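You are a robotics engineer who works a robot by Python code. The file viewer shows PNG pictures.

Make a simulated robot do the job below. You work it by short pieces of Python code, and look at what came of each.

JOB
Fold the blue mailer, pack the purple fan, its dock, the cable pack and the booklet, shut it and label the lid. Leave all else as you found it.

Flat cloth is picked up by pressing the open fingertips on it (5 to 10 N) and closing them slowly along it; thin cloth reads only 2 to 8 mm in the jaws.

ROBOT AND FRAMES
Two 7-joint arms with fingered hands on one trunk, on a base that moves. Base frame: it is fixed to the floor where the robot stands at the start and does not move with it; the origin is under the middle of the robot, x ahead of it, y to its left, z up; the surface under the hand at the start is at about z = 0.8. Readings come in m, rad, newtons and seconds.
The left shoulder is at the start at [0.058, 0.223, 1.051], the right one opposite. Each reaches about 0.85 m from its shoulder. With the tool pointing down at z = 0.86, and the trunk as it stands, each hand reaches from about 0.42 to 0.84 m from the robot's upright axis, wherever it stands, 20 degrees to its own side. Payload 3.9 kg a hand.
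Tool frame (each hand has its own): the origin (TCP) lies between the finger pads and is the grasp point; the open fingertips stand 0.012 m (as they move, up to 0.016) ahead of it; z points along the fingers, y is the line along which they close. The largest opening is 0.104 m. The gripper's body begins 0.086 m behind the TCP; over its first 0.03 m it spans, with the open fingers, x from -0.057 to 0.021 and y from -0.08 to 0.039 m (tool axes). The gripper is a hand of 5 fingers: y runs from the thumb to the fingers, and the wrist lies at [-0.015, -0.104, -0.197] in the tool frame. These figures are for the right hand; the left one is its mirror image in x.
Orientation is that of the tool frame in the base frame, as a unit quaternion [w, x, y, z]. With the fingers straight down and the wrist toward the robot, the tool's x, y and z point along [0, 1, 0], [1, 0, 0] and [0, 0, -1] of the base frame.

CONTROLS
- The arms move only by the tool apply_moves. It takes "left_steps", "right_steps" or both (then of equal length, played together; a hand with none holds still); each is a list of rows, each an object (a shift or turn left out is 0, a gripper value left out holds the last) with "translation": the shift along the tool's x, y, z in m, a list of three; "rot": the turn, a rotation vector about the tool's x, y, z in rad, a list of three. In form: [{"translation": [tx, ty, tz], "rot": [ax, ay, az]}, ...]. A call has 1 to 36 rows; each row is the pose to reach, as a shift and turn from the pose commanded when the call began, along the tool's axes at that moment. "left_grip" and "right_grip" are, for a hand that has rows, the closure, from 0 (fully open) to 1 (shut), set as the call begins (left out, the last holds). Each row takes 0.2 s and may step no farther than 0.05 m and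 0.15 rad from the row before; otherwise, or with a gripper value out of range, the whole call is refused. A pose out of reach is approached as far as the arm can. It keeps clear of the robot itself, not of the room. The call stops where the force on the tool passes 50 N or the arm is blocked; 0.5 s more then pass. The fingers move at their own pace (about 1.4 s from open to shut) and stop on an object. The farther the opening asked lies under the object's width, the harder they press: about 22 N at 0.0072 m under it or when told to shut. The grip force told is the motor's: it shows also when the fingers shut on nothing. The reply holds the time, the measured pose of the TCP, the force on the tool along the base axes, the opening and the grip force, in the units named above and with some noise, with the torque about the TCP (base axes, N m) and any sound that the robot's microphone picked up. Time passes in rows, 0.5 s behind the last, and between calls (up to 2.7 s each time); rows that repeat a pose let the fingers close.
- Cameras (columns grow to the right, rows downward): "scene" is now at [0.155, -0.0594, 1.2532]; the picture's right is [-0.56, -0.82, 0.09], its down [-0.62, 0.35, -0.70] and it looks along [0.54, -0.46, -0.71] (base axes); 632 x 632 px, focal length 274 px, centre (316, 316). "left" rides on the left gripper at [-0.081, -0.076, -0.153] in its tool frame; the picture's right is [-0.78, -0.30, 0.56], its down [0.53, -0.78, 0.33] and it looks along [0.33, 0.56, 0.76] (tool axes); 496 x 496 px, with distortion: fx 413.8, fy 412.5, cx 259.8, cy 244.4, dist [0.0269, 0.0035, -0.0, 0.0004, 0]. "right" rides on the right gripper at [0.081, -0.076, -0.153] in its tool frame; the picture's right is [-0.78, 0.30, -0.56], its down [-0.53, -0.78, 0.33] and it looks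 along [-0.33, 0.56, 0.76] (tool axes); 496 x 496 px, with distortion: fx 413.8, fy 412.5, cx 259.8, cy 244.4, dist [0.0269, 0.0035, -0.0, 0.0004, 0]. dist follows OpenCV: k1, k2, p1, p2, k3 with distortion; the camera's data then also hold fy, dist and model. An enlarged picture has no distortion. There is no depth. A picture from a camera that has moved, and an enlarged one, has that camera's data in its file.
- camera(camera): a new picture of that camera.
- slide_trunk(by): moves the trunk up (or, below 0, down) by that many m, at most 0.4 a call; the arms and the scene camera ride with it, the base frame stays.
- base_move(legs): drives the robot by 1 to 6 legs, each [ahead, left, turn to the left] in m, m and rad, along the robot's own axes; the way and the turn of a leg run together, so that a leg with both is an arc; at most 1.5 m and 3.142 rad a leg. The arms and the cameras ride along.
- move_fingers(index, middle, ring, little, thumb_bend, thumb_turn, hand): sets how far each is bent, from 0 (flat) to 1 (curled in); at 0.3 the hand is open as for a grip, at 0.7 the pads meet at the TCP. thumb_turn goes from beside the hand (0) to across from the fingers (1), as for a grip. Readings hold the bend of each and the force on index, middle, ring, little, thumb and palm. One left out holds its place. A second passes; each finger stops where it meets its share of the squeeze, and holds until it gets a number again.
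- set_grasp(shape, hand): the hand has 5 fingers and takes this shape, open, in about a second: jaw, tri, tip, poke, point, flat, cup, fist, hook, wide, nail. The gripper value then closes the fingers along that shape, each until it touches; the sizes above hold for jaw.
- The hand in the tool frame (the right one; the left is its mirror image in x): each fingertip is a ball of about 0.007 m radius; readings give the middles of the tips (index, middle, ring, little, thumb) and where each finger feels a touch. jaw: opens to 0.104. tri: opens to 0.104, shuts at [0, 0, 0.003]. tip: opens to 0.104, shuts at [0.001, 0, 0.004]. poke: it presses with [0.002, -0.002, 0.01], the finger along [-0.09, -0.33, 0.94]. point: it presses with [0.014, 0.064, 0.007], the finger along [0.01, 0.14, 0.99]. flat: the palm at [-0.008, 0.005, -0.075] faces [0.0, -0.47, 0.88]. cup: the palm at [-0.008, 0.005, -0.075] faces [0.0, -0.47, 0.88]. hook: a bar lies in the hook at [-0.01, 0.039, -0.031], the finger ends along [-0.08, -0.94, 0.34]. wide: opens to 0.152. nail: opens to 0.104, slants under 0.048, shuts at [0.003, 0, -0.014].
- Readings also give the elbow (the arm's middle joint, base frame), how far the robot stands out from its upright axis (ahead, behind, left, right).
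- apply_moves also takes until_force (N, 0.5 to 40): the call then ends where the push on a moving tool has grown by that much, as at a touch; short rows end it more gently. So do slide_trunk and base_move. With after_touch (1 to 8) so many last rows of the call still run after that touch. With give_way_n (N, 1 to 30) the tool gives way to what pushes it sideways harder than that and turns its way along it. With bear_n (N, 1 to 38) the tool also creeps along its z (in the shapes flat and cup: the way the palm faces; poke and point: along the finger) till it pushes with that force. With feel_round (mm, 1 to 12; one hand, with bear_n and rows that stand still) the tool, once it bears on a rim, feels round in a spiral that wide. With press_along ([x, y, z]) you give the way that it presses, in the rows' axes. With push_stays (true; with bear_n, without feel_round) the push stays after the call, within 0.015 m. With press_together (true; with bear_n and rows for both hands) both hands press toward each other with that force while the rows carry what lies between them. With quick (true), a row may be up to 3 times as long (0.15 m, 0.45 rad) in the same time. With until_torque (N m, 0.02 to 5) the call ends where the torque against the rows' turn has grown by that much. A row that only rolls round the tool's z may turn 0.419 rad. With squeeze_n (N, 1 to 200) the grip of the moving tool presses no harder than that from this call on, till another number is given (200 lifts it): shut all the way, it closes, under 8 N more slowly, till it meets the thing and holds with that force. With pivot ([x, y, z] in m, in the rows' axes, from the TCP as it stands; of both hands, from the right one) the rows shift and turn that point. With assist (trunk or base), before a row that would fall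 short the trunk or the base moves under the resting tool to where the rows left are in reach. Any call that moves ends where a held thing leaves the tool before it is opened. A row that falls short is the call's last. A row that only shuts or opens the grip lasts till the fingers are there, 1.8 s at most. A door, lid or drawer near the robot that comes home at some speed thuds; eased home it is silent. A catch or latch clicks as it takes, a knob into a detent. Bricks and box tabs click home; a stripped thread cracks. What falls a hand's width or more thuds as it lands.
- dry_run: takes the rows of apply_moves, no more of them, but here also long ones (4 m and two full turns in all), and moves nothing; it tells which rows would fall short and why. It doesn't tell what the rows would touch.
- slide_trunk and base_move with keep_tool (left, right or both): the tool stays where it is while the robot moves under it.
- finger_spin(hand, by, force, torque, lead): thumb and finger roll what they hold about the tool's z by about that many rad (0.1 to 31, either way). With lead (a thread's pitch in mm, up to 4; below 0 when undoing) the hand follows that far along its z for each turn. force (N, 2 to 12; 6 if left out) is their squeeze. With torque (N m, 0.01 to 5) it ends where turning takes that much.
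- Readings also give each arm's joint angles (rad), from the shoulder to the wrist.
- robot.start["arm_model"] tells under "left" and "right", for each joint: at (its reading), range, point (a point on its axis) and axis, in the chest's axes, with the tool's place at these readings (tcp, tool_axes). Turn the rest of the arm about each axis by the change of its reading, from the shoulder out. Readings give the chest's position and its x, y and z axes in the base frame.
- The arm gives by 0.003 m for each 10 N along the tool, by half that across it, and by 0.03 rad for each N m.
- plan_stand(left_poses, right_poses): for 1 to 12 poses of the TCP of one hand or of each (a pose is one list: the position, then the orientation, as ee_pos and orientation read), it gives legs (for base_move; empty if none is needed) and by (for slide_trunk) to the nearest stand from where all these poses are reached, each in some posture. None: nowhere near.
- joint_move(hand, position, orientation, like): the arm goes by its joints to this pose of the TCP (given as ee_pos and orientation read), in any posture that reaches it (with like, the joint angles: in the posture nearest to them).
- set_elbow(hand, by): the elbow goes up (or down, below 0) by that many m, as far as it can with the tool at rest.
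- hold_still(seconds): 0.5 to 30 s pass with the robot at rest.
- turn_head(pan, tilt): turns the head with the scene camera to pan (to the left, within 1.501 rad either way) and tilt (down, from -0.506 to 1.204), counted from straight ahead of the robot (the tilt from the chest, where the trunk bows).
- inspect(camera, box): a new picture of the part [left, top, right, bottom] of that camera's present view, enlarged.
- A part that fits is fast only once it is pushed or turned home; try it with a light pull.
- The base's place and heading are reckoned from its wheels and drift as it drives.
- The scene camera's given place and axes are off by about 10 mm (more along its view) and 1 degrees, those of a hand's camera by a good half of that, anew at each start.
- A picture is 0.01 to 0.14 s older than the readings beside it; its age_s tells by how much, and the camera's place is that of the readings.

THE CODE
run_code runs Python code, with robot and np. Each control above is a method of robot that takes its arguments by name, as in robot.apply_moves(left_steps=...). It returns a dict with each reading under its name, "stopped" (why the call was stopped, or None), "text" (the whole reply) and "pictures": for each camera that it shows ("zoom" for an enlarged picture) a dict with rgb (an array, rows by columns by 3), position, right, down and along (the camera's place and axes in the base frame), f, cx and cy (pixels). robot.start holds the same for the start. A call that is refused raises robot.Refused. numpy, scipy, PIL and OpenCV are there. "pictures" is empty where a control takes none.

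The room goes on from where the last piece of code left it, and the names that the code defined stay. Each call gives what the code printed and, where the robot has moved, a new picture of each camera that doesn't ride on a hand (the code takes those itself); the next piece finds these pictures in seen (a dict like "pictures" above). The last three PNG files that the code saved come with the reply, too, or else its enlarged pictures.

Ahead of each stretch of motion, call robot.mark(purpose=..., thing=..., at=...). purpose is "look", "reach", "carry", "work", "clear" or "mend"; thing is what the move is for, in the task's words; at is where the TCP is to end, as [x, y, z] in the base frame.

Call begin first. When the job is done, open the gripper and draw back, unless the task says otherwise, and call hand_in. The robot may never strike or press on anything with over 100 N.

Request:
begin()

```text
The code runs in /workdir/runs/start0.
t: 0.0
left_ee_pos: [0.4947, -0.0941, 0.9249]
left_orientation: [0.0, 0.708, 0.707, 0.001]
left_force: [-0.3, 0.3, 0.2]
left_ft_torque: [0.01, -0.03, 0.02]
left_gripper_width: 0.1035
left_grasp_force: 0.0
left_shape: jaw
left_bend: [0.3, 0.3, 0.3, 0.3, 0.3, 0.97]
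left_finger forces: [0.0, 0.0, 0.0, 0.0, 0.0, 0.1]
left_fingertips: [[-0.0056, 0.0573, 0.0035], [0.0109, 0.0601, 0.0039], [0.0282, 0.0593, 0.0002], [0.0437, 0.0567, -0.0196], [0.0004, -0.0589, 0.0017]]
left_joint angles: [1.454, -0.072, -1.04, 1.667, 0.569, -2.011, 1.222]
left_elbow: [0.373, 0.1826, 0.9701]
right_ee_pos: [0.3447, -0.3758, 0.9605]
right_orientation: [-0.001, 0.707, 0.707, 0.001]
right_force: [-1.6, -1.3, 0.4]
right_ft_torque: [-0.01, 0.02, 0.02]
right_gripper_width: 0.1038
right_grasp_force: 0.0
right_shape: jaw
right_bend: [0.3, 0.3, 0.3, 0.3, 0.3, 0.97]
right_finger forces: [0.0, 0.0, 0.0, 0.1, 0.0, 0.0]
right_fingertips: [[0.0059, 0.0576, 0.0032], [-0.0115, 0.0593, 0.0035], [-0.0278, 0.0591, 0.0002], [-0.0427, 0.0575, -0.0191], [-0.0005, -0.0596, 0.0018]]
right_joint angles: [0.785, 2.234, -0.497, 2.393, 1.752, -0.763, 0.579]
right_elbow: [-0.0439, -0.4878, 1.2178]
trunk travel left (down, up): [-0.175, 0.216]
robot x, y, heading: [-0.0002, -0.0011, -0.0]
stands out: [0.571, 0.424, 0.281, 0.568]
chest position: [0.0196, -0.003, 1.0559]
chest axes: [[0.9859, 0.0004, -0.1673], [0.0, 1.0, 0.0022], [0.1673, -0.0022, 0.9859]]
head pan, tilt: [-0.609, 0.648]
at 0 s; pictures: scene
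```

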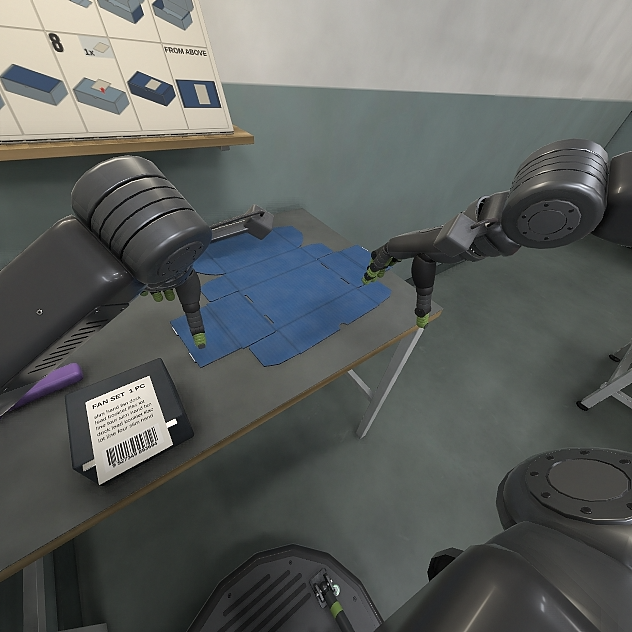

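```python
import numpy as np, json
from PIL import Image
s=robot.start
print(s.keys())
print({k:(v if k!='rgb' else v.shape) for k,v in s['pictures']['scene'].items()})
print(s['arm_model'])
r=robot.inspect(camera='scene',box=[0,0,260,170])
Image.fromarray(r['pictures']['zoom']['rgb']).save('a.png')
r=robot.inspect(camera='scene',box=[150,180,410,400])
Image.fromarray(r['pictures']['zoom']['rgb']).save('b.png')
print(r['text'])
l=robot.camera(camera='left');r=robot.camera(camera='right')
Image.fromarray(np.hstack([l['pictures']['left']['rgb'],r['pictures']['right']['rgb']])).save('c.png')
```

```text
dict_keys(['stopped', 'text', 't', 'left_ee_pos', 'left_orientation', 'left_force', 'left_ft_torque', 'left_gripper_width', 'left_grasp_force', 'left_shape', 'left_bend', 'left_finger forces', 'left_fingertips', 'left_joint angles', 'left_elbow', 'right_ee_pos', 'right_orientation', 'right_force', 'right_ft_torque', 'right_gripper_width', 'right_grasp_force', 'right_shape', 'right_bend', 'right_finger forces', 'right_fingertips', 'right_joint angles', 'right_elbow', 'trunk travel left (down, up)', 'robot x, y, heading', 'stands out', 'chest position', 'chest axes', 'head pan, tilt', 'pictures', 'arm_model'])
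{'position': array([ 0.155 , -0.0594,  1.2532]), 'right': array([-0.5644, -0.8202,  0.094 ]), 'down': array([-0.6211,  0.3469, -0.7028]), 'along': array([ 0.5438, -0.455 , -0.7051]), 'f': 273.6, 'cx': 316.0, 'cy': 316.0, 'age_s': 0.028, 'rgb': (632, 632, 3)}
{'left': {'at': [1.45438, -0.07069, -1.04057, 1.66679, 0.56933, -2.01044, 1.22208], 'range': [[-1.15192, 2.96706], [-0.40143, 2.56563], [-2.56563, 2.56563], [0.03491, 2.51327], [-2.86234, 2.86234], [-2.00713, 2.00713], [-3.00197, 3.00197]], 'point': [[0.0391, 0.1559, 0.0002], [0.0392, 0.2254, 0.0], [0.1365, 0.2184, -0.0113], [0.3637, 0.1848, -0.0274], [0.374, 0.0996, 0.0216], [0.354, -0.0749, 0.1285], [0.3939, -0.075, 0.0907]], 'axis': [[-0.0004, -1.0, 0.0022], [0.1155, 0.0021, 0.9933], [-0.9908, 0.0713, 0.115], [-0.1353, -0.5062, -0.8517], [0.0974, 0.8487, -0.5199], [-0.6455, -0.3437, -0.682], [-0.7269, 0.0026, 0.6867]], 'slides': [False, False, False, False, False, False, False], 'tcp': [0.4899, -0.0905, -0.0485], 'tool_axes': [[0.0004, 1.0, -0.0033], [0.9859, 0.0001, 0.1673], [0.1673, -0.0033, -0.9859]]}, 'right': {'at': [0.7861, 2.23402, -0.49777, 2.39372, 1.75179, -0.76306, 0.57997], 'range': [[-1.15192, 2.96706], [-0.40143, 2.56563], [-2.56563, 2.56563], [0.03491, 2.51327], [-2.86234, 2.86234], [-2.00713, 2.00713], [-3.00197, 3.00197]], 'point': [[0.039, -0.1512, 0.0008], [0.039, -0.2207, 0.001], [-0.0039, -0.2981, 0.0439], [-0.0862, -0.4844, 0.1511], [0.0102, -0.4629, 0.1548], [0.2, -0.3853, 0.139], [0.24, -0.3855, 0.1012]], 'axis': [[-0.0004, -1.0, 0.0022], [-0.706, -0.0013, -0.7082], [-0.4363, -0.7869, 0.4364], [-0.1531, 0.5428, 0.8258], [0.9229, 0.3773, -0.0769], [0.3751, -0.8358, 0.4008], [0.7271, -0.0029, -0.6865]], 'slides': [False, False, False, False, False, False, False], 'tcp': [0.336, -0.371, -0.038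], 'tool_axes': [[0.0013, 1.0, -0.0029], [0.9859, -0.0008, 0.1676], [0.1676, -0.0031, -0.9859]]}}
2.43 times; it has an f, cx and cy of its own
at 0 s; pictures: a.png, b.png, c.png
```

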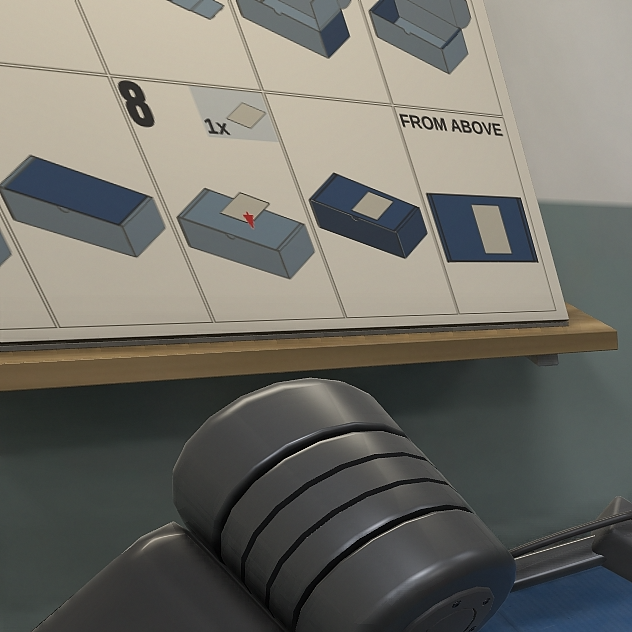

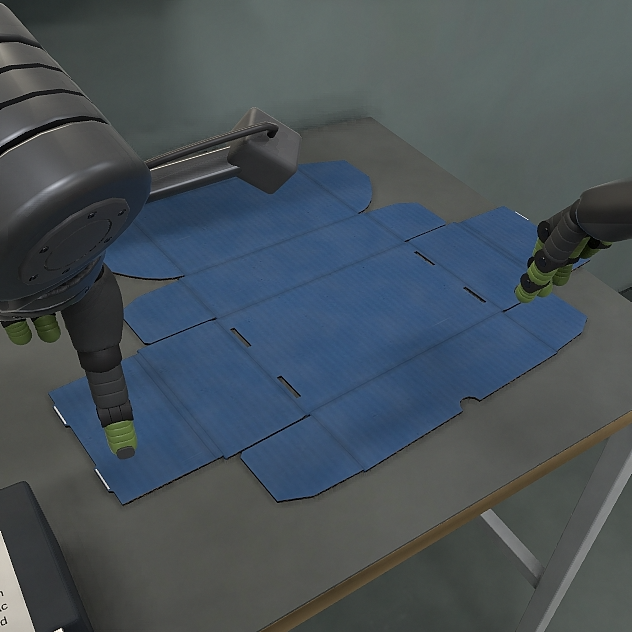

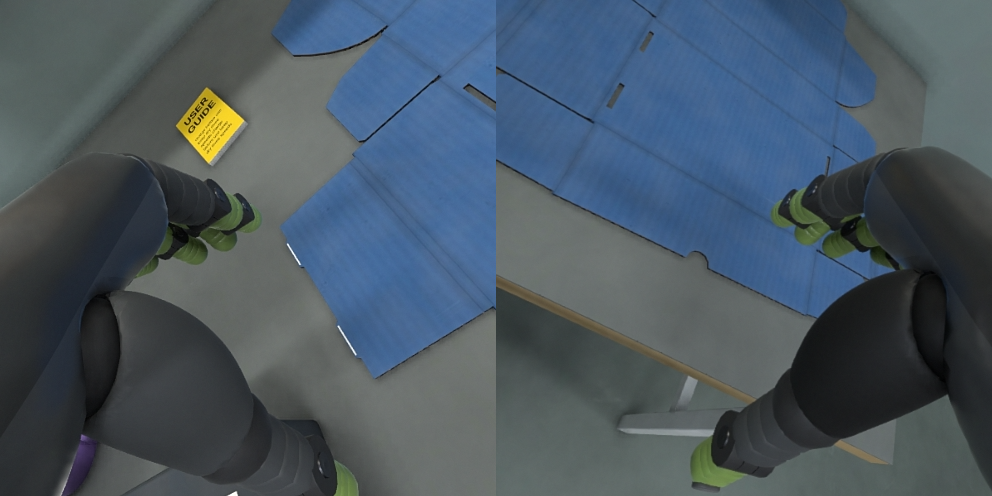

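```python
S0=robot.start['pictures']['scene']
L0=l['pictures']['left'];R0=r['pictures']['right']
print({k:v for k,v in L0.items() if k!='rgb'})
robot.mark(purpose='look',thing='folding instructions',at=[0.4947,-0.0941,0.9249])
r=robot.turn_head(pan=0.1,tilt=0.1)
print(r['text'])
```

```text
{'position': array([ 0.4185, -0.1753,  1.0784]), 'right': array([-0.2952, -0.7764, -0.5568]), 'down': array([-0.7782,  0.5335, -0.3313]), 'along': array([ 0.5543,  0.3354, -0.7617]), 'f': 413.8, 'cx': 259.8, 'cy': 244.4, 'fy': 412.5, 'dist': array([ 0.0269,  0.0035, -0.    ,  0.0004,  0.    ]), 'model': 'radial', 'age_s': 0.019}
t: 1.5
left_ee_pos: [0.4948, -0.0943, 0.9248]
left_orientation: [-0.001, 0.708, 0.707, 0.0]
left_force: [-0.2, -0.1, -0.5]
left_ft_torque: [0.0, -0.01, 0.02]
left_gripper_width: 0.1035
left_grasp_force: 0.1
left_shape: jaw
left_bend: [0.3, 0.3, 0.3, 0.3, 0.3, 0.97]
left_finger forces: [0.0, 0.0, 0.1, 0.1, 0.0, 0.1]
left_fingertips: [[-0.0056, 0.0573, 0.0035], [0.0109, 0.0601, 0.0039], [0.0282, 0.0593, 0.0002], [0.0437, 0.0567, -0.0196], [0.0004, -0.0589, 0.0017]]
left_joint angles: [1.456, -0.072, -1.04, 1.665, 0.569, -2.011, 1.222]
left_elbow: [0.3736, 0.1811, 0.9694]
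right_ee_pos: [0.3451, -0.3755, 0.9602]
right_orientation: [-0.001, 0.707, 0.707, 0.0]
right_force: [0.2, -0.1, -0.2]
right_ft_torque: [0.02, 0.03, 0.0]
right_gripper_width: 0.1038
right_grasp_force: 0.1
right_shape: jaw
right_bend: [0.3, 0.3, 0.3, 0.3, 0.3, 0.97]
right_finger forces: [0.0, 0.0, 0.1, 0.0, 0.0, 0.0]
right_fingertips: [[0.0059, 0.0576, 0.0032], [-0.0115, 0.0593, 0.0035], [-0.0278, 0.0591, 0.0002], [-0.0427, 0.0575, -0.0191], [-0.0005, -0.0596, 0.0018]]
right_joint angles: [0.784, 2.232, -0.496, 2.393, 1.751, -0.763, 0.581]
right_elbow: [-0.0397, -0.4873, 1.2172]
trunk travel left (down, up): [-0.175, 0.216]
robot x, y, heading: [-0.0002, -0.0011, -0.0]
stands out: [0.571, 0.424, 0.281, 0.568]
chest position: [0.0196, -0.003, 1.0559]
chest axes: [[0.9859, 0.0004, -0.1673], [0.0, 1.0, 0.0022], [0.1673, -0.0022, 0.9859]]
head pan, tilt: [0.098, 0.099]
at 1 s; pictures: scene
```

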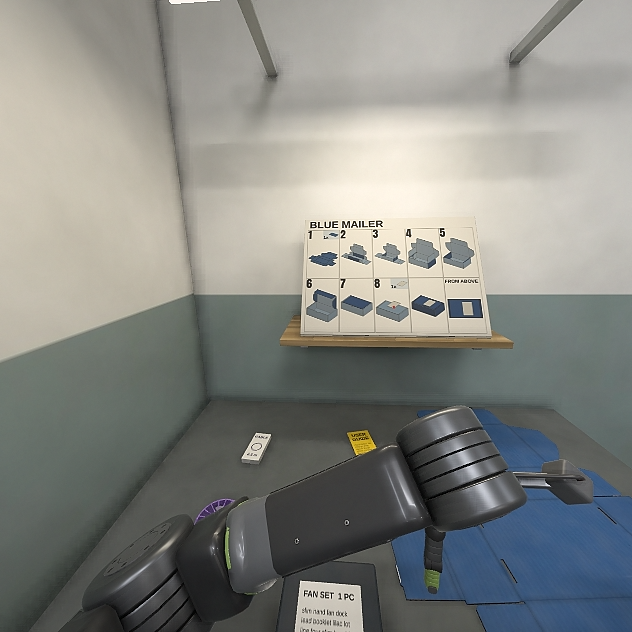

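```python
S1=seen['scene']
def zoom(cam,box,name=None):
    r=robot.inspect(camera=cam,box=[int(b) for b in box])
    p=r['pictures']['zoom']
    if name: Image.fromarray(p['rgb']).save(name)
    return p
z=zoom('scene',[302,215,408,285],'a.png')
z=zoom('scene',[385,215,491,285],'b.png')
z=zoom('scene',[298,262,404,340],'c.png')
```

```text
at 1 s; pictures: a.png, b.png, c.png
```

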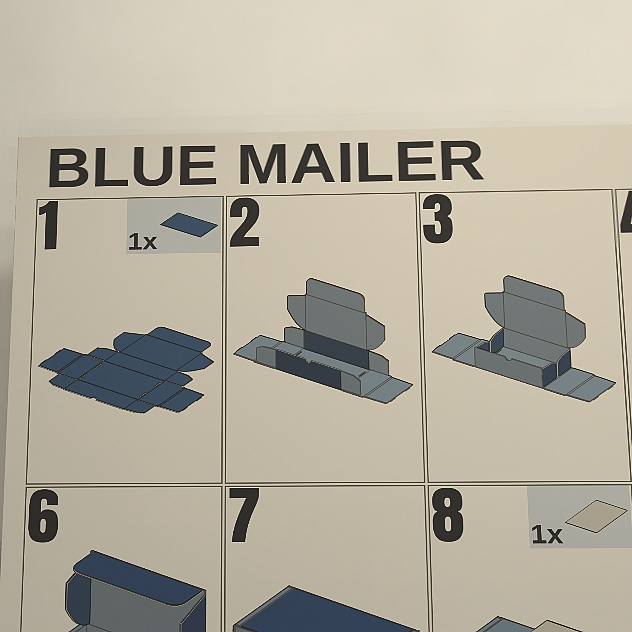

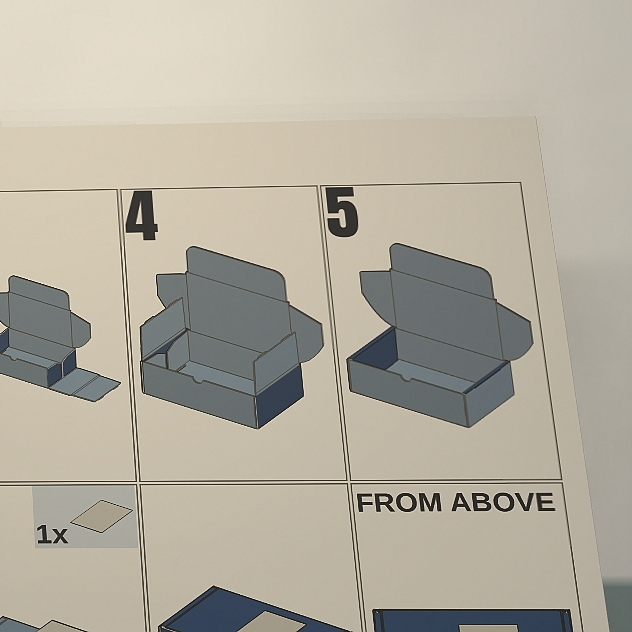

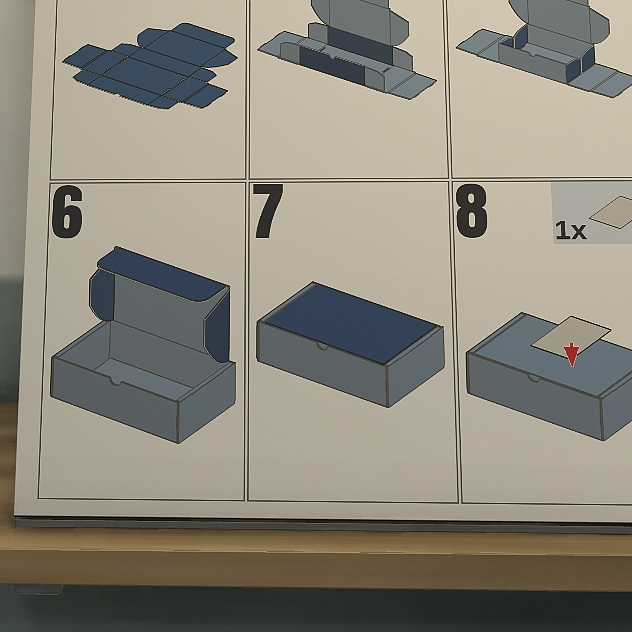

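```python
z=zoom('scene',[385,262,491,340],'a.png')
z=zoom('scene',[180,400,400,560],'b.png')
```

```text
at 1 s; pictures: a.png, b.png
```

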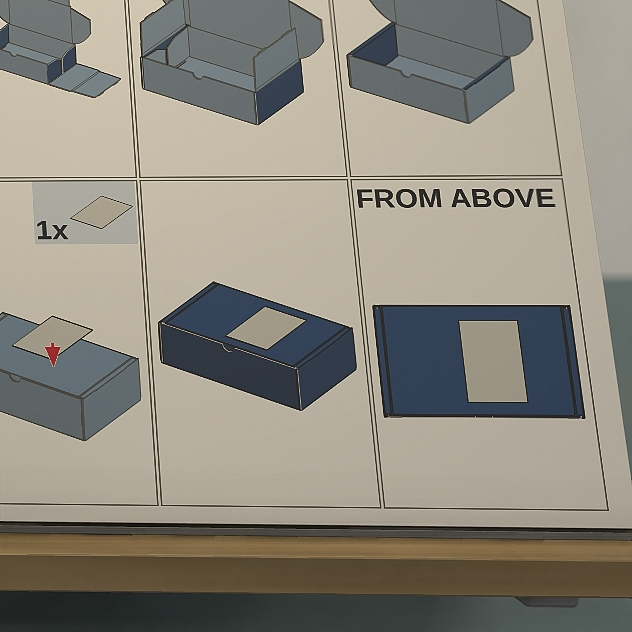

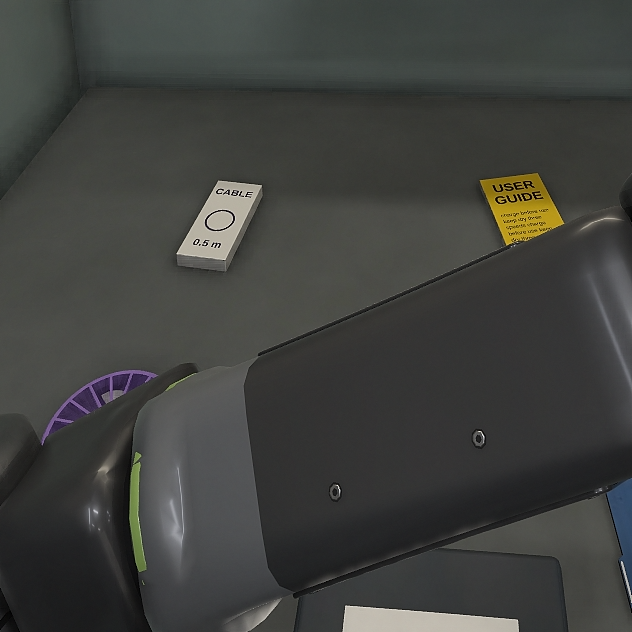

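```python
import cv2
from scipy.spatial.transform import Rotation as Rot
from PIL import ImageDraw
np.set_printoptions(precision=4,suppress=True,linewidth=150)
def proj(c,P):
    P=np.asarray(P,float); d=P-c['position']
    x=d@c['right'];y=d@c['down'];z=d@c['along']
    z=np.where(z>1e-3,z,1e-3)
    x=x/z;y=y/z
    if 'dist' in c and c['dist'] is not None:
        k1,k2,p1,p2,k3=c['dist'];r2=x*x+y*y;g=1+k1*r2+k2*r2**2+k3*r2**3
        x,y=x*g+2*p1*x*y+p2*(r2+2*x*x),y*g+p1*(r2+2*y*y)+2*p2*x*y
    return np.stack([c['f']*x+c['cx'],c.get('fy',c['f'])*y+c['cy']],-1)
def ray(c,uv):
    x=(uv[0]-c['cx'])/c['f'];y=(uv[1]-c['cy'])/c.get('fy',c['f'])
    if 'dist' in c and c['dist'] is not None:
        x,y=cv2.undistortPoints(np.array([[[x,y]]],float),np.eye(3),np.array(c['dist'],float))[0,0]
    d=c['right']*x+c['down']*y+c['along']
    return d/np.linalg.norm(d)
def onz(c,uv,z):
    d=ray(c,uv);return c['position']+d*(z-c['position'][2])/d[2]
def tri(obs):
    A=np.zeros((3,3));b=np.zeros(3)
    for c,uv in obs:
        d=ray(c,uv);M=np.eye(3)-np.outer(d,d);A+=M;b+=M@c['position']
    p=np.linalg.solve(A,b)
    return p,[float(np.linalg.norm(np.cross(p-c['position'],ray(c,uv)))) for c,uv in obs]
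def topview(c,x0,x1,y0,y1,z,res=0.001,grid=0.05):
    xs=np.arange(x1,x0,-res);ys=np.arange(y1,y0,-res)
    X,Y=np.meshgrid(xs,ys,indexing='ij')
    uv=proj(c,np.stack([X,Y,np.full_like(X,z)],-1)).astype(np.float32)
    im=cv2.remap(np.ascontiguousarray(c['rgb']),uv[...,0],uv[...,1],cv2.INTER_CUBIC)
    if grid:
        for x in np.arange(np.ceil(x0/grid)*grid,x1,grid):
            v=int(round((x1-x)/res));cv2.line(im,(0,v),(8,v),(255,255,0),1);cv2.putText(im,'%.2f'%x,(10,v+4),0,0.35,(255,255,0),1)
            for y in np.arange(np.ceil(y0/grid)*grid,y1,grid):
                u=int(round((y1-y)/res));cv2.drawMarker(im,(u,v),(255,255,0),cv2.MARKER_CROSS,5,1)
        for y in np.arange(np.ceil(y0/grid)*grid,y1,grid):
            u=int(round((y1-y)/res));cv2.putText(im,'%.2f'%y,(u-16,12),0,0.35,(255,255,0),1)
    return im
def save(im,n): Image.fromarray(im).save(n)
save(topview(S0,0.3,1.0,-0.75,0.15,0.8),'a.png')
save(topview(L0,0.3,1.0,-0.75,0.15,0.8),'b.png')
save(topview(R0,0.3,1.0,-0.75,0.15,0.8),'c.png')
```

```text
at 1 s; pictures: a.png, b.png, c.png
```

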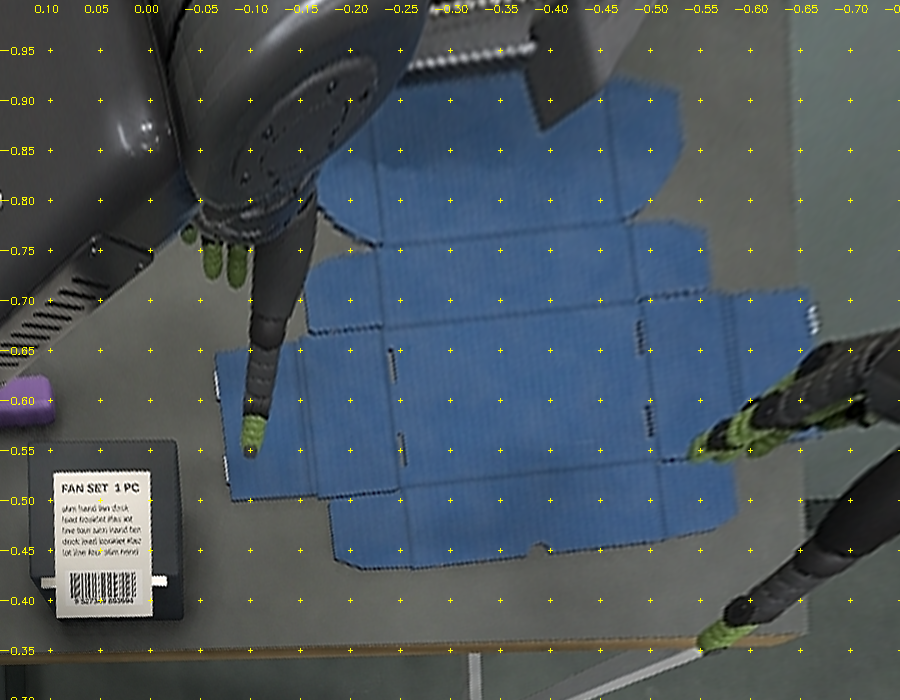

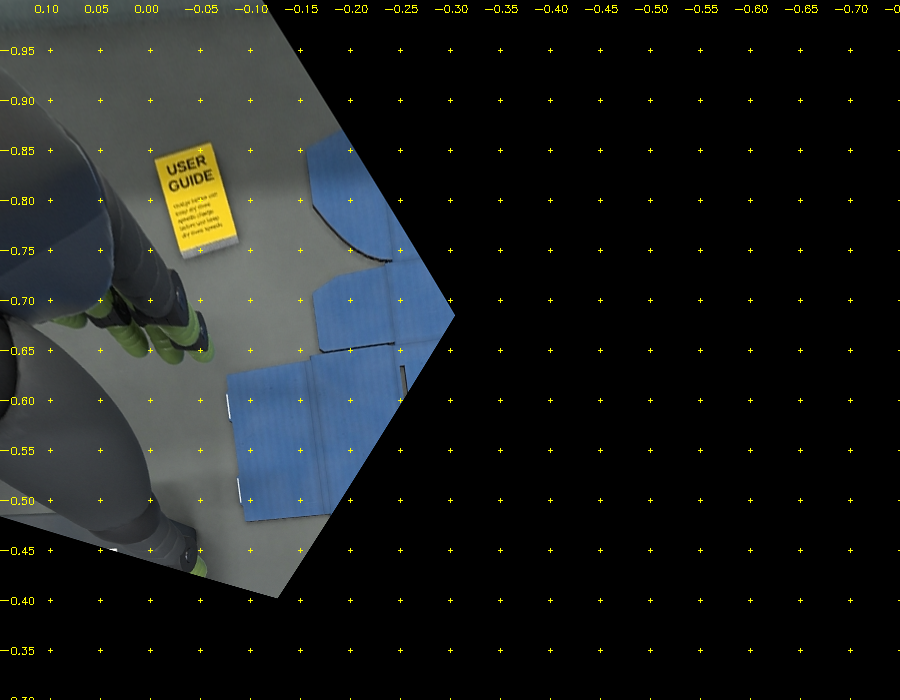

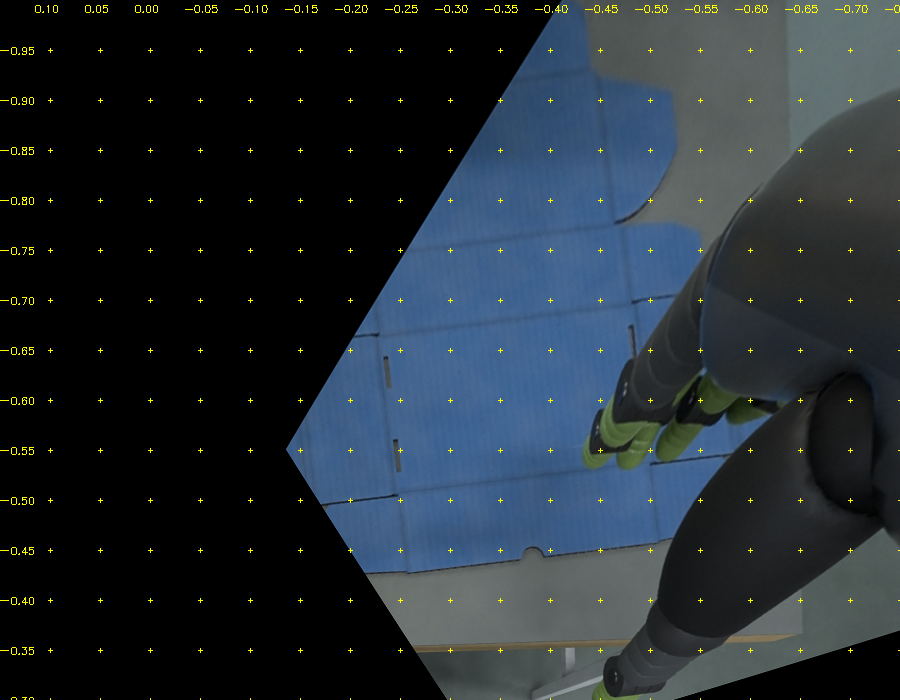

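```python
z=zoom('left',[260,0,460,200],'a.png')
z=zoom('left',[270,200,470,400],'b.png')
z=zoom('right',[20,130,240,350],'c.png')
```

```text
at 1 s; pictures: a.png, b.png, c.png
```

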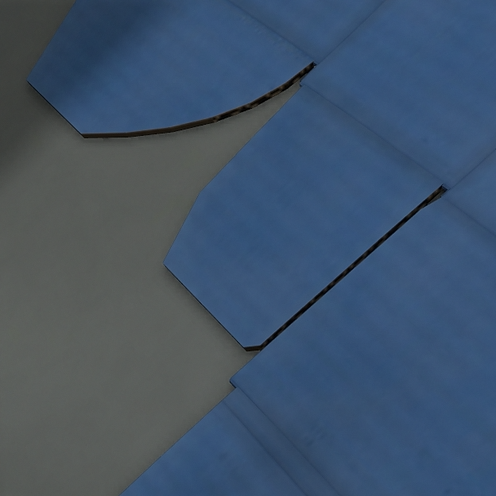

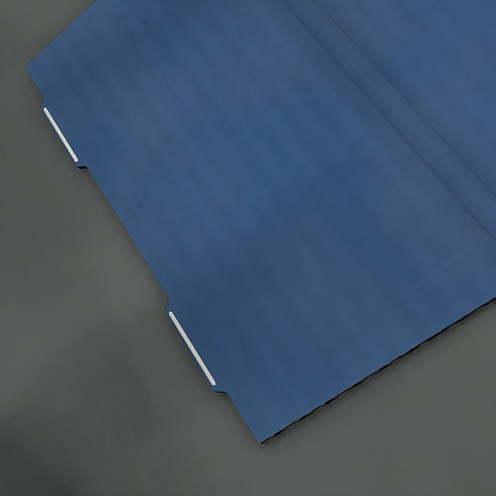

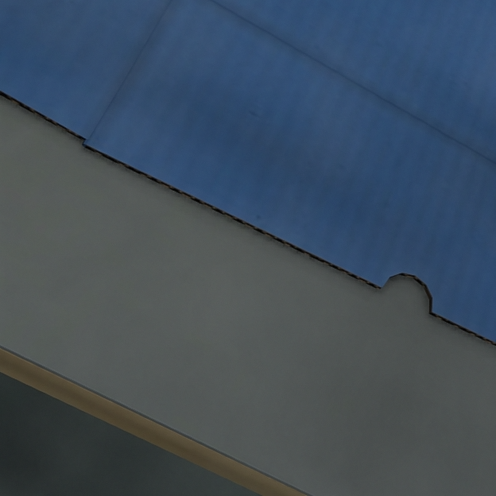

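```python
z1=zoom('right',[180,410,266,496]);z2=zoom('right',[265,170,375,280])
z3=zoom('left',[165,170,275,280])
save(np.hstack([z1['rgb'],z2['rgb'],z3['rgb']]),'a.png')
z=zoom('scene',[400,520,500,620],'b.png')
print([m for m in dir(robot) if not m.startswith('_')])
```

```text
['Refused', 'start']
at 1 s; pictures: a.png, b.png
```

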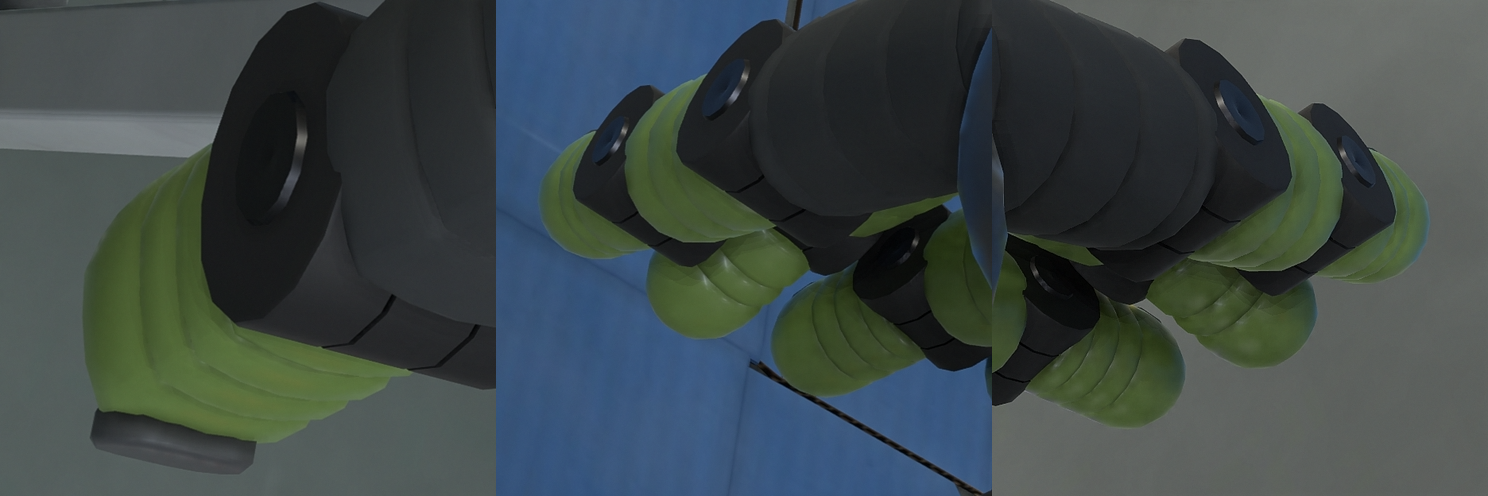

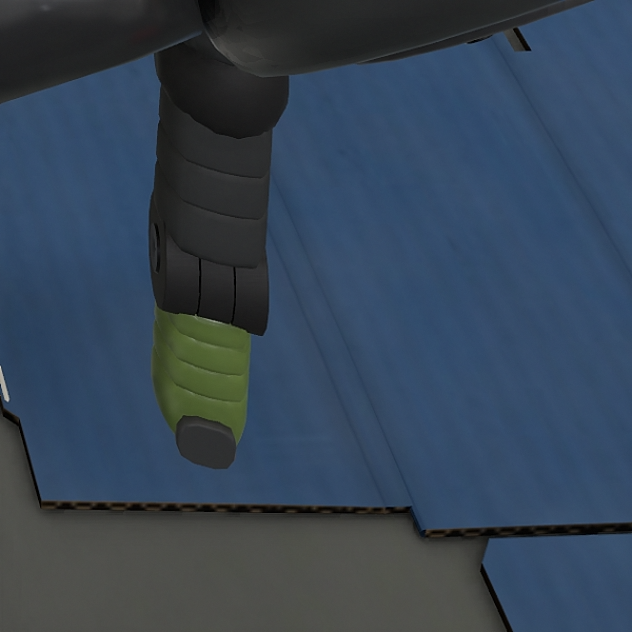

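```python
print('foot',onz(S0,(362,437),0), 'leg top',onz(S0,(415,330),0.77))
for z in (0.2,0.3,0.4): print(z,[onz(S0,p,z) for p in [(290,545),(230,575),(345,570),(380,620),(190,630)]])
print('R0 foot',onz(R0,(124,425),0),onz(R0,(200,378),0.6))
save(topview(S1,0.3,1.1,-0.7,0.7,0.8),'a.png')
save(topview(S0,0.0,1.2,-1.2,0.5,0.0,res=0.002,grid=0.2),'b.png')
```

```text
foot [ 0.3733 -0.6101  0.    ] leg top [ 0.3653 -0.561   0.77  ]
0.2 [array([ 0.2177, -0.1295,  0.2   ]), array([0.2552, 0.0393, 0.2   ]), array([ 0.0826, -0.2313,  0.2   ]), array([-0.0452, -0.2475,  0.2   ]), array([0.2166, 0.1579, 0.2   ])]
0.3 [array([ 0.2118, -0.1229,  0.3   ]), array([0.2457, 0.0299, 0.3   ]), array([ 0.0895, -0.2149,  0.3   ]), array([-0.0262, -0.2296,  0.3   ]), array([0.2107, 0.1373, 0.3   ])]
0.4 [array([ 0.2058, -0.1162,  0.4   ]), array([0.2362, 0.0206, 0.4   ]), array([ 0.0964, -0.1986,  0.4   ]), array([-0.0072, -0.2117,  0.4   ]), array([0.2049, 0.1166, 0.4   ])]
R0 foot [ 0.3905 -0.6118  0.    ] [ 0.4084 -0.5053  0.6   ]
at 1 s; pictures: a.png, b.png
```

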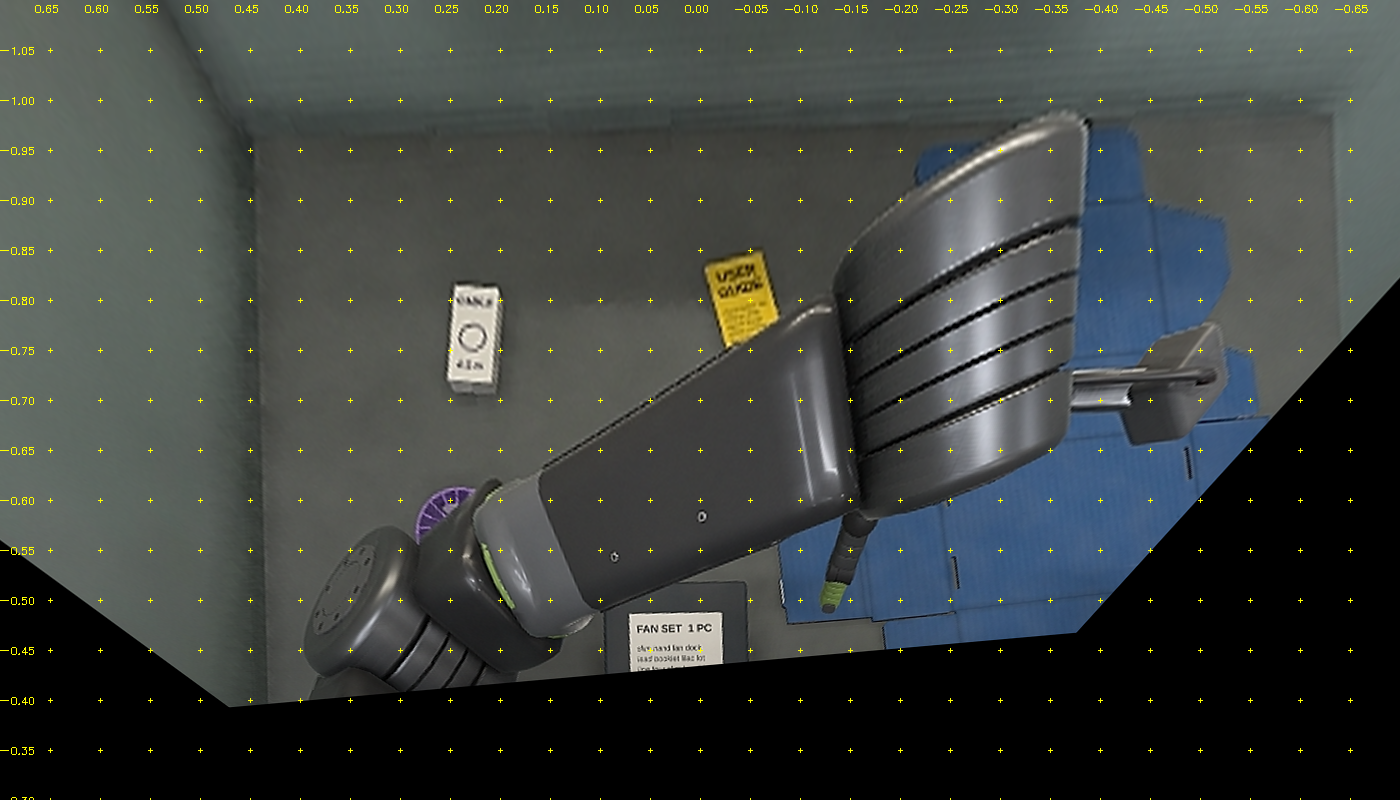

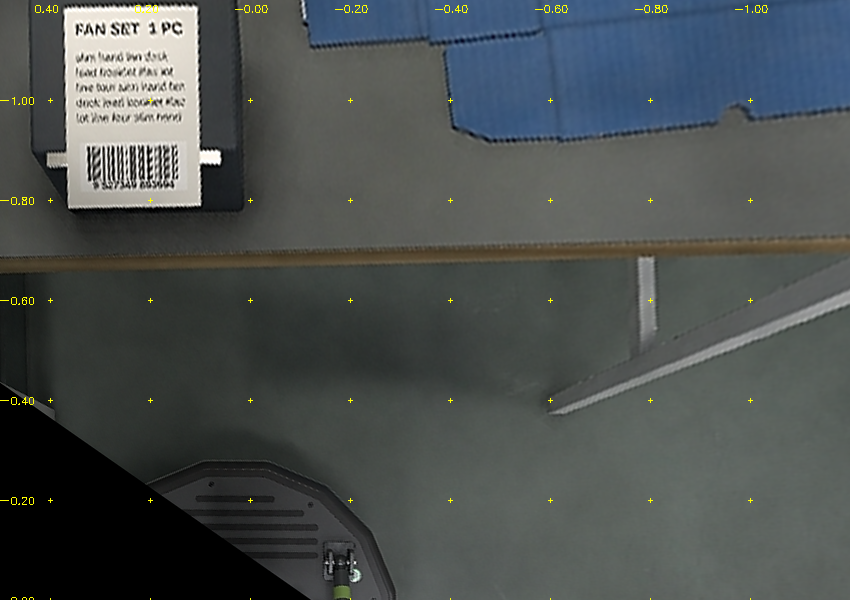

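```python
print('shelf R',tri([(S1,(513,346)),(S0,(255,140))]))
print('shelf front L', onz(S1,(280,343),1.04),onz(S1,(513,346),1.04))
print('ladder',onz(S0,(580,408),0),onz(S0,(612,358),0))
AM=robot.start['arm_model']
def q2R(q): return Rot.from_quat([q[1],q[2],q[3],q[0]]).as_matrix()
def R2q(R):
    x,y,z,w=Rot.from_matrix(R).as_quat();return [float(w),float(x),float(y),float(z)]
def rv(v): return Rot.from_rotvec(v).as_matrix()
def Rx(d): return rv([np.radians(d),0,0])
def Ry(d): return rv([0,np.radians(d),0])
def Rz(d): return rv([0,0,np.radians(d)])
RD=np.array([[0,1,0],[1,0,0],[0,0,-1.]]).T
def ori(yaw=0,pitch=0,roll=0):
    # pitch>0: fingers tilt forward (away from wrist side); roll about the forward axis
    return Rz(yaw)@Ry(-pitch)@Rx(roll)@RD
def rod(a,t):
    K=np.array([[0,-a[2],a[1]],[a[2],0,-a[0]],[-a[1],a[0],0]]);return np.eye(3)+np.sin(t)*K+(1-np.cos(t))*K@K
for h in AM:
    m=AM[h];m['P']=np.array(m['point']);A=np.array(m['axis']);m['A']=A/np.linalg.norm(A,axis=1)[:,None];m['q0']=np.array(m['at']);m['rg']=np.array(m['range'])
    m['R0']=Rot.from_matrix(np.array(m['tool_axes']).T).as_matrix()
def fk(h,q,ch):
    m=AM[h];R=ch[1].copy();t=ch[0].copy();ps=[];ax=[]
    for i in range(7):
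        ps.append(R@m['P'][i]+t);ax.append(R@m['A'][i])
        Ri=rod(m['A'][i],q[i]-m['q0'][i]);t=t+R@(m['P'][i]-Ri@m['P'][i]);R=R@Ri
    return R@np.array(m['tcp'])+t,R@m['R0'],np.array(ps),np.array(ax)
def chest(s): return (np.array(s['chest position']),np.array(s['chest axes']).T)
def ik(h,p,R,ch,q,it=80,mid=0.02):
    m=AM[h];q=np.array(q,float);c=m['rg'].mean(1);w=(m['rg'][:,1]-m['rg'][:,0])/2
    for k in range(it):
        pp,RR,ps,ax=fk(h,q,ch)
        e=np.r_[p-pp,0.25*Rot.from_matrix(R@RR.T).as_rotvec()]
        J=np.vstack([np.cross(ax,pp-ps).T,0.25*ax.T])
        Ji=J.T@np.linalg.inv(J@J.T+1e-4*np.eye(6))
        g=-((q-c)/w)**5*mid*10
        dq=Ji@e+(np.eye(7)-Ji@J)@g*(k<it-8)
        n=np.abs(dq).max()
        if n>0.3:dq*=0.3/n
        q=np.clip(q+dq,m['rg'][:,0],m['rg'][:,1])
    pp,RR,ps,ax=fk(h,q,ch)
    return q,np.linalg.norm(p-pp),np.linalg.norm(Rot.from_matrix(R@RR.T).as_rotvec()),ps
ch=chest(robot.start)
for h in ('left','right'):
    o=fk(h,robot.start[h+'_joint angles'],ch);print(o[0],robot.start[h+'_ee_pos']);print(o[2])
def test(h,p,R,ch,q=None):
    q=robot.start[h+'_joint angles'] if q is None else q
    q,e1,e2,ps=ik(h,np.array(p,float),R,ch,q)
    print(h,np.round(p,2),'err %.3f %.3f'%(e1,e2),np.round(q,2),'elbow',np.round(ps[3],2),'wrist',np.round(ps[5],2));return q
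for dz in (0,0.15):
    c2=(ch[0]+[0,0,dz],ch[1]);print('dz',dz)
    test('left',[0.70,0.12,0.81],ori(-45),c2);test('left',[0.54,0.03,0.81],ori(-45),c2)
    test('right',[0.40,-0.08,0.80],ori(30,35),c2);test('right',[0.5,-0.08,0.87],ori(30,35),c2)
    test('right',[0.52,-0.28,0.80],ori(90,35),c2);test('right',[0.52,-0.1,0.83],ori(90,0),c2)
    test('left',[0.52,0.2,0.83],ori(-90,0),c2)
```

```text
shelf R (array([ 0.7056, -0.3131,  1.1106]), [0.002045648706667985, 0.0020456487066679847])
shelf front L [0.8786 0.1783 1.04  ] [ 0.8863 -0.4236  1.04  ]
ladder [-0.1538 -1.7237  0.    ] [-0.1307 -2.3306  0.    ]
[ 0.4941 -0.0937  0.9261] [0.4947, -0.0941, 0.9249]
[[ 0.0582  0.1529  1.0499]
 [ 0.0582  0.2224  1.0498]
 [ 0.1523  0.2154  1.0224]
 [ 0.3735  0.1816  0.9684]
 [ 0.3918  0.0963  1.0148]
 [ 0.3897 -0.0783  1.1234]
 [ 0.4227 -0.0784  1.0794]]
[ 0.3447 -0.3739  0.9614] [0.3447, -0.3758, 0.9605]
[[ 0.0582 -0.1542  1.0498]
 [ 0.0582 -0.2237  1.0499]
 [ 0.0232 -0.3012  1.0992]
 [-0.0399 -0.4878  1.2183]
 [ 0.0557 -0.4663  1.2059]
 [ 0.2402 -0.3886  1.1587]
 [ 0.2733 -0.3887  1.1147]]
dz 0
left [0.7  0.12 0.81] err 0.000 0.000 [ 1.43  0.36 -1.02  0.94  1.29 -1.13 -0.36] elbow [0.36 0.32 0.97] wrist [0.64 0.2  1.01]
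left [0.54 0.03 0.81] err 0.000 0.000 [ 1.38  0.54 -1.23  1.75  1.07 -1.16  0.37] elbow [0.33 0.38 0.95] wrist [0.48 0.11 1.01]
right [ 0.4  -0.08  0.8 ] err 0.001 0.003 [ 0.47  0.91 -0.95  2.51 -0.18 -0.91  1.  ] elbow [ 0.13 -0.47  0.85] wrist [ 0.24 -0.19  0.9 ]
right [ 0.5  -0.08  0.87] err 0.000 0.000 [-0.97  2.38  0.75  2.32 -0.18 -0.88  2.07] elbow [ 0.29 -0.44  1.14] wrist [ 0.34 -0.19  0.97]
right [ 0.52 -0.28  0.8 ] err 0.000 0.000 [ 0.91  0.77 -0.43  1.08  2.11 -1.66 -1.49] elbow [ 0.23 -0.44  0.88] wrist [ 0.54 -0.48  0.9 ]
right [ 0.52 -0.1   0.83] err 0.000 0.000 [-1.13  2.51  1.08  1.55  2.38 -0.84 -1.04] elbow [ 0.32 -0.4   1.11] wrist [ 0.54 -0.2   1.03]
left [0.52 0.2  0.83] err 0.000 0.000 [ 1.36  0.84 -1.07  1.52  1.84 -1.4  -0.97] elbow [0.28 0.45 0.97] wrist [0.54 0.3  1.03]
dz 0.15
left [0.7  0.12 0.81] err 0.000 0.000 [ 1.25  0.23 -0.98  0.65  1.28 -0.89 -0.62] elbow [0.35 0.28 1.06] wrist [0.64 0.2  1.01]
left [0.54 0.03 0.81] err 0.000 0.000 [ 1.04  0.47 -1.19  1.58  0.83 -0.96  0.23] elbow [0.29 0.36 1.01] wrist [0.48 0.11 1.01]
right [ 0.4  -0.08  0.8 ] err 0.000 0.000 [ 0.28  0.82 -1.05  2.1  -0.76 -0.58  1.38] elbow [ 0.09 -0.45  0.97] wrist [ 0.24 -0.19  0.9 ]
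right [ 0.5  -0.08  0.87] err 0.000 0.000 [ 0.42  0.69 -0.78  2.06 -0.03 -0.57  0.73] elbow [ 0.14 -0.42  0.95] wrist [ 0.34 -0.19  0.97]
right [ 0.52 -0.28  0.8 ] err 0.000 0.000 [ 0.92  0.55 -0.44  0.55  1.92 -1.73 -1.95] elbow [ 0.26 -0.39  1.01] wrist [ 0.54 -0.48  0.9 ]
right [ 0.52 -0.1   0.83] err 0.000 0.000 [ 1.06  0.55 -1.02  1.4   1.51 -1.21 -0.98] elbow [ 0.29 -0.38  1.03] wrist [ 0.54 -0.2   1.03]
left [0.52 0.2  0.83] err 0.000 0.000 [ 1.05  0.74 -1.    1.37  1.67 -1.25 -1.19] elbow [0.26 0.43 1.05] wrist [0.54 0.3  1.03]
at 1 s; pictures: none, as the robot has not moved
```

```python
ST={}
CMD={}
LOG=[]
def upd(r,sync=()):
    ST.update({k:v for k,v in r.items() if k!='pictures'})
    for h in sync: CMD[h]=meas(h)
    return r
def meas(h): return np.array(ST[h+'_ee_pos'],float),q2R(ST[h+'_orientation'])
def tips(h):
    p,R=meas(h);return p+np.array(ST[h+'_fingertips'])@R.T
def brief(r=None,hands=('left','right')):
    r=r or ST
    if r.get('stopped'): print('STOPPED:',r['stopped'])
    known=('t:','left_','right_','trunk travel','robot x','stands out','chest ','head pan')
    for ln in r['text'].split('\n'):
        if not ln.startswith(known): print('  >',ln)
    for h in hands:
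        print(h,'p',np.array(ST[h+'_ee_pos']),'F',ST[h+'_force'],'w',ST[h+'_gripper_width'],'ff',ST[h+'_finger forces'],'q',ST[h+'_joint angles'])
def cam(c): return robot.camera(camera=c)['pictures'][c]
robot.mark(purpose='reach',thing='blue mailer',at=[0.47,-0.58,1.03])
r=upd(robot.slide_trunk(by=0.10));print(r['text'])
S2=cam('scene');L2=cam('left');R2=cam('right')
r=upd(robot.base_move(legs=[[-0.03,-0.48,0]]),('left','right'));print(r['text'])
r=upd(robot.turn_head(pan=0.0,tilt=0.72))
```

```text
t: 3.3
left_ee_pos: [0.4947, -0.0946, 1.0248]
left_orientation: [-0.003, 0.707, 0.707, 0.0]
left_force: [0.6, -0.9, -0.2]
left_ft_torque: [0.02, -0.01, 0.03]
left_gripper_width: 0.1035
left_grasp_force: 0.2
left_shape: jaw
left_bend: [0.3, 0.3, 0.3, 0.3, 0.3, 0.97]
left_finger forces: [0.0, 0.0, 0.0, 0.0, 0.0, 0.0]
left_fingertips: [[-0.0056, 0.0573, 0.0035], [0.0109, 0.0601, 0.0039], [0.0282, 0.0593, 0.0002], [0.0437, 0.0567, -0.0196], [0.0004, -0.0589, 0.0017]]
left_joint angles: [1.182, -0.183, -0.841, 1.555, 0.271, -2.004, 0.944]
left_elbow: [0.3201, 0.1495, 1.036]
right_ee_pos: [0.3442, -0.3751, 1.0581]
right_orientation: [-0.005, 0.707, 0.707, 0.0]
right_force: [-0.1, 0.6, -0.2]
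right_ft_torque: [-0.02, -0.03, 0.01]
right_gripper_width: 0.1038
right_grasp_force: 0.0
right_shape: jaw
right_bend: [0.3, 0.3, 0.3, 0.3, 0.3, 0.97]
right_finger forces: [0.0, 0.0, 0.1, 0.1, 0.0, 0.1]
right_fingertips: [[0.0059, 0.0576, 0.0032], [-0.0115, 0.0593, 0.0035], [-0.0278, 0.0591, 0.0002], [-0.0427, 0.0575, -0.0191], [-0.0005, -0.0596, 0.0018]]
right_joint angles: [0.651, 1.974, -0.405, 2.32, 1.592, -0.976, 0.668]
right_elbow: [-0.0291, -0.5282, 1.2691]
trunk travel left (down, up): [-0.275, 0.116]
robot x, y, heading: [-0.0002, -0.0011, -0.0]
stands out: [0.57, 0.381, 0.284, 0.608]
chest position: [-0.0154, -0.0033, 1.1606]
chest axes: [[0.9987, 0.0002, -0.051], [0.0, 1.0, 0.0026], [0.051, -0.0026, 0.9987]]
head pan, tilt: [0.098, 0.099]
t: 6.7
left_ee_pos: [0.4665, -0.5835, 1.0254]
left_orientation: [-0.002, 0.705, 0.709, -0.001]
left_force: [-0.3, -0.4, 0.4]
left_ft_torque: [-0.01, 0.04, 0.02]
left_gripper_width: 0.1035
left_grasp_force: 0.0
left_shape: jaw
left_bend: [0.3, 0.3, 0.3, 0.3, 0.3, 0.97]
left_finger forces: [0.0, 0.1, 0.0, 0.0, 0.0, 0.1]
left_fingertips: [[-0.0056, 0.0573, 0.0035], [0.0109, 0.0601, 0.0039], [0.0282, 0.0593, 0.0002], [0.0437, 0.0567, -0.0196], [0.0004, -0.0589, 0.0017]]
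left_joint angles: [1.182, -0.18, -0.841, 1.557, 0.272, -2.004, 0.944]
left_elbow: [0.2914, -0.3441, 1.0343]
right_ee_pos: [0.3187, -0.8662, 1.0614]
right_orientation: [-0.001, 0.705, 0.709, -0.001]
right_force: [0.0, 0.2, 0.7]
right_ft_torque: [-0.04, 0.03, -0.03]
right_gripper_width: 0.1038
right_grasp_force: 0.1
right_shape: jaw
right_bend: [0.3, 0.3, 0.3, 0.3, 0.3, 0.97]
right_finger forces: [0.1, 0.0, 0.0, 0.0, 0.0, 0.0]
right_fingertips: [[0.0059, 0.0576, 0.0032], [-0.0115, 0.0593, 0.0035], [-0.0278, 0.0591, 0.0002], [-0.0427, 0.0575, -0.0191], [-0.0005, -0.0596, 0.0018]]
right_joint angles: [0.651, 1.974, -0.4, 2.321, 1.592, -0.977, 0.67]
right_elbow: [-0.0539, -1.0215, 1.2692]
trunk travel left (down, up): [-0.275, 0.116]
robot x, y, heading: [-0.0288, -0.4935, 0.004]
stands out: [0.571, 0.381, 0.285, 0.607]
chest position: [-0.0419, -0.4948, 1.16]
chest axes: [[0.9987, 0.0047, -0.0508], [-0.0047, 1.0, 0.0011], [0.0508, -0.0009, 0.9987]]
head pan, tilt: [0.098, 0.099]
at 8 s; pictures: scene
```

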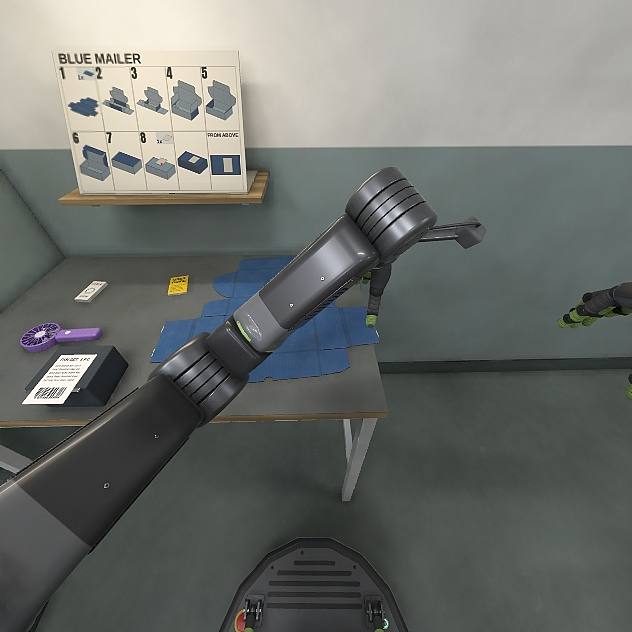

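```python
S3=seen['scene'];L3=cam('left');R3=cam('right')
print({k:v for k,v in S3.items() if k!='rgb'})
save(np.hstack([S2['rgb'][136:],L2['rgb'],R2['rgb']]),'a.png')
save(np.hstack([L3['rgb'],R3['rgb']]),'b.png')
z=zoom('scene',[0,240,220,460],'c.png')
```

```text
{'position': array([ 0.0838, -0.4973,  1.3635]), 'right': array([ 0.0043, -1.    , -0.0024]), 'down': array([-0.6964, -0.0012, -0.7176]), 'along': array([ 0.7176,  0.0047, -0.6964]), 'f': 273.6, 'cx': 316.0, 'cy': 316.0, 'age_s': 0.021}
at 8 s; pictures: a.png, b.png, c.png
```

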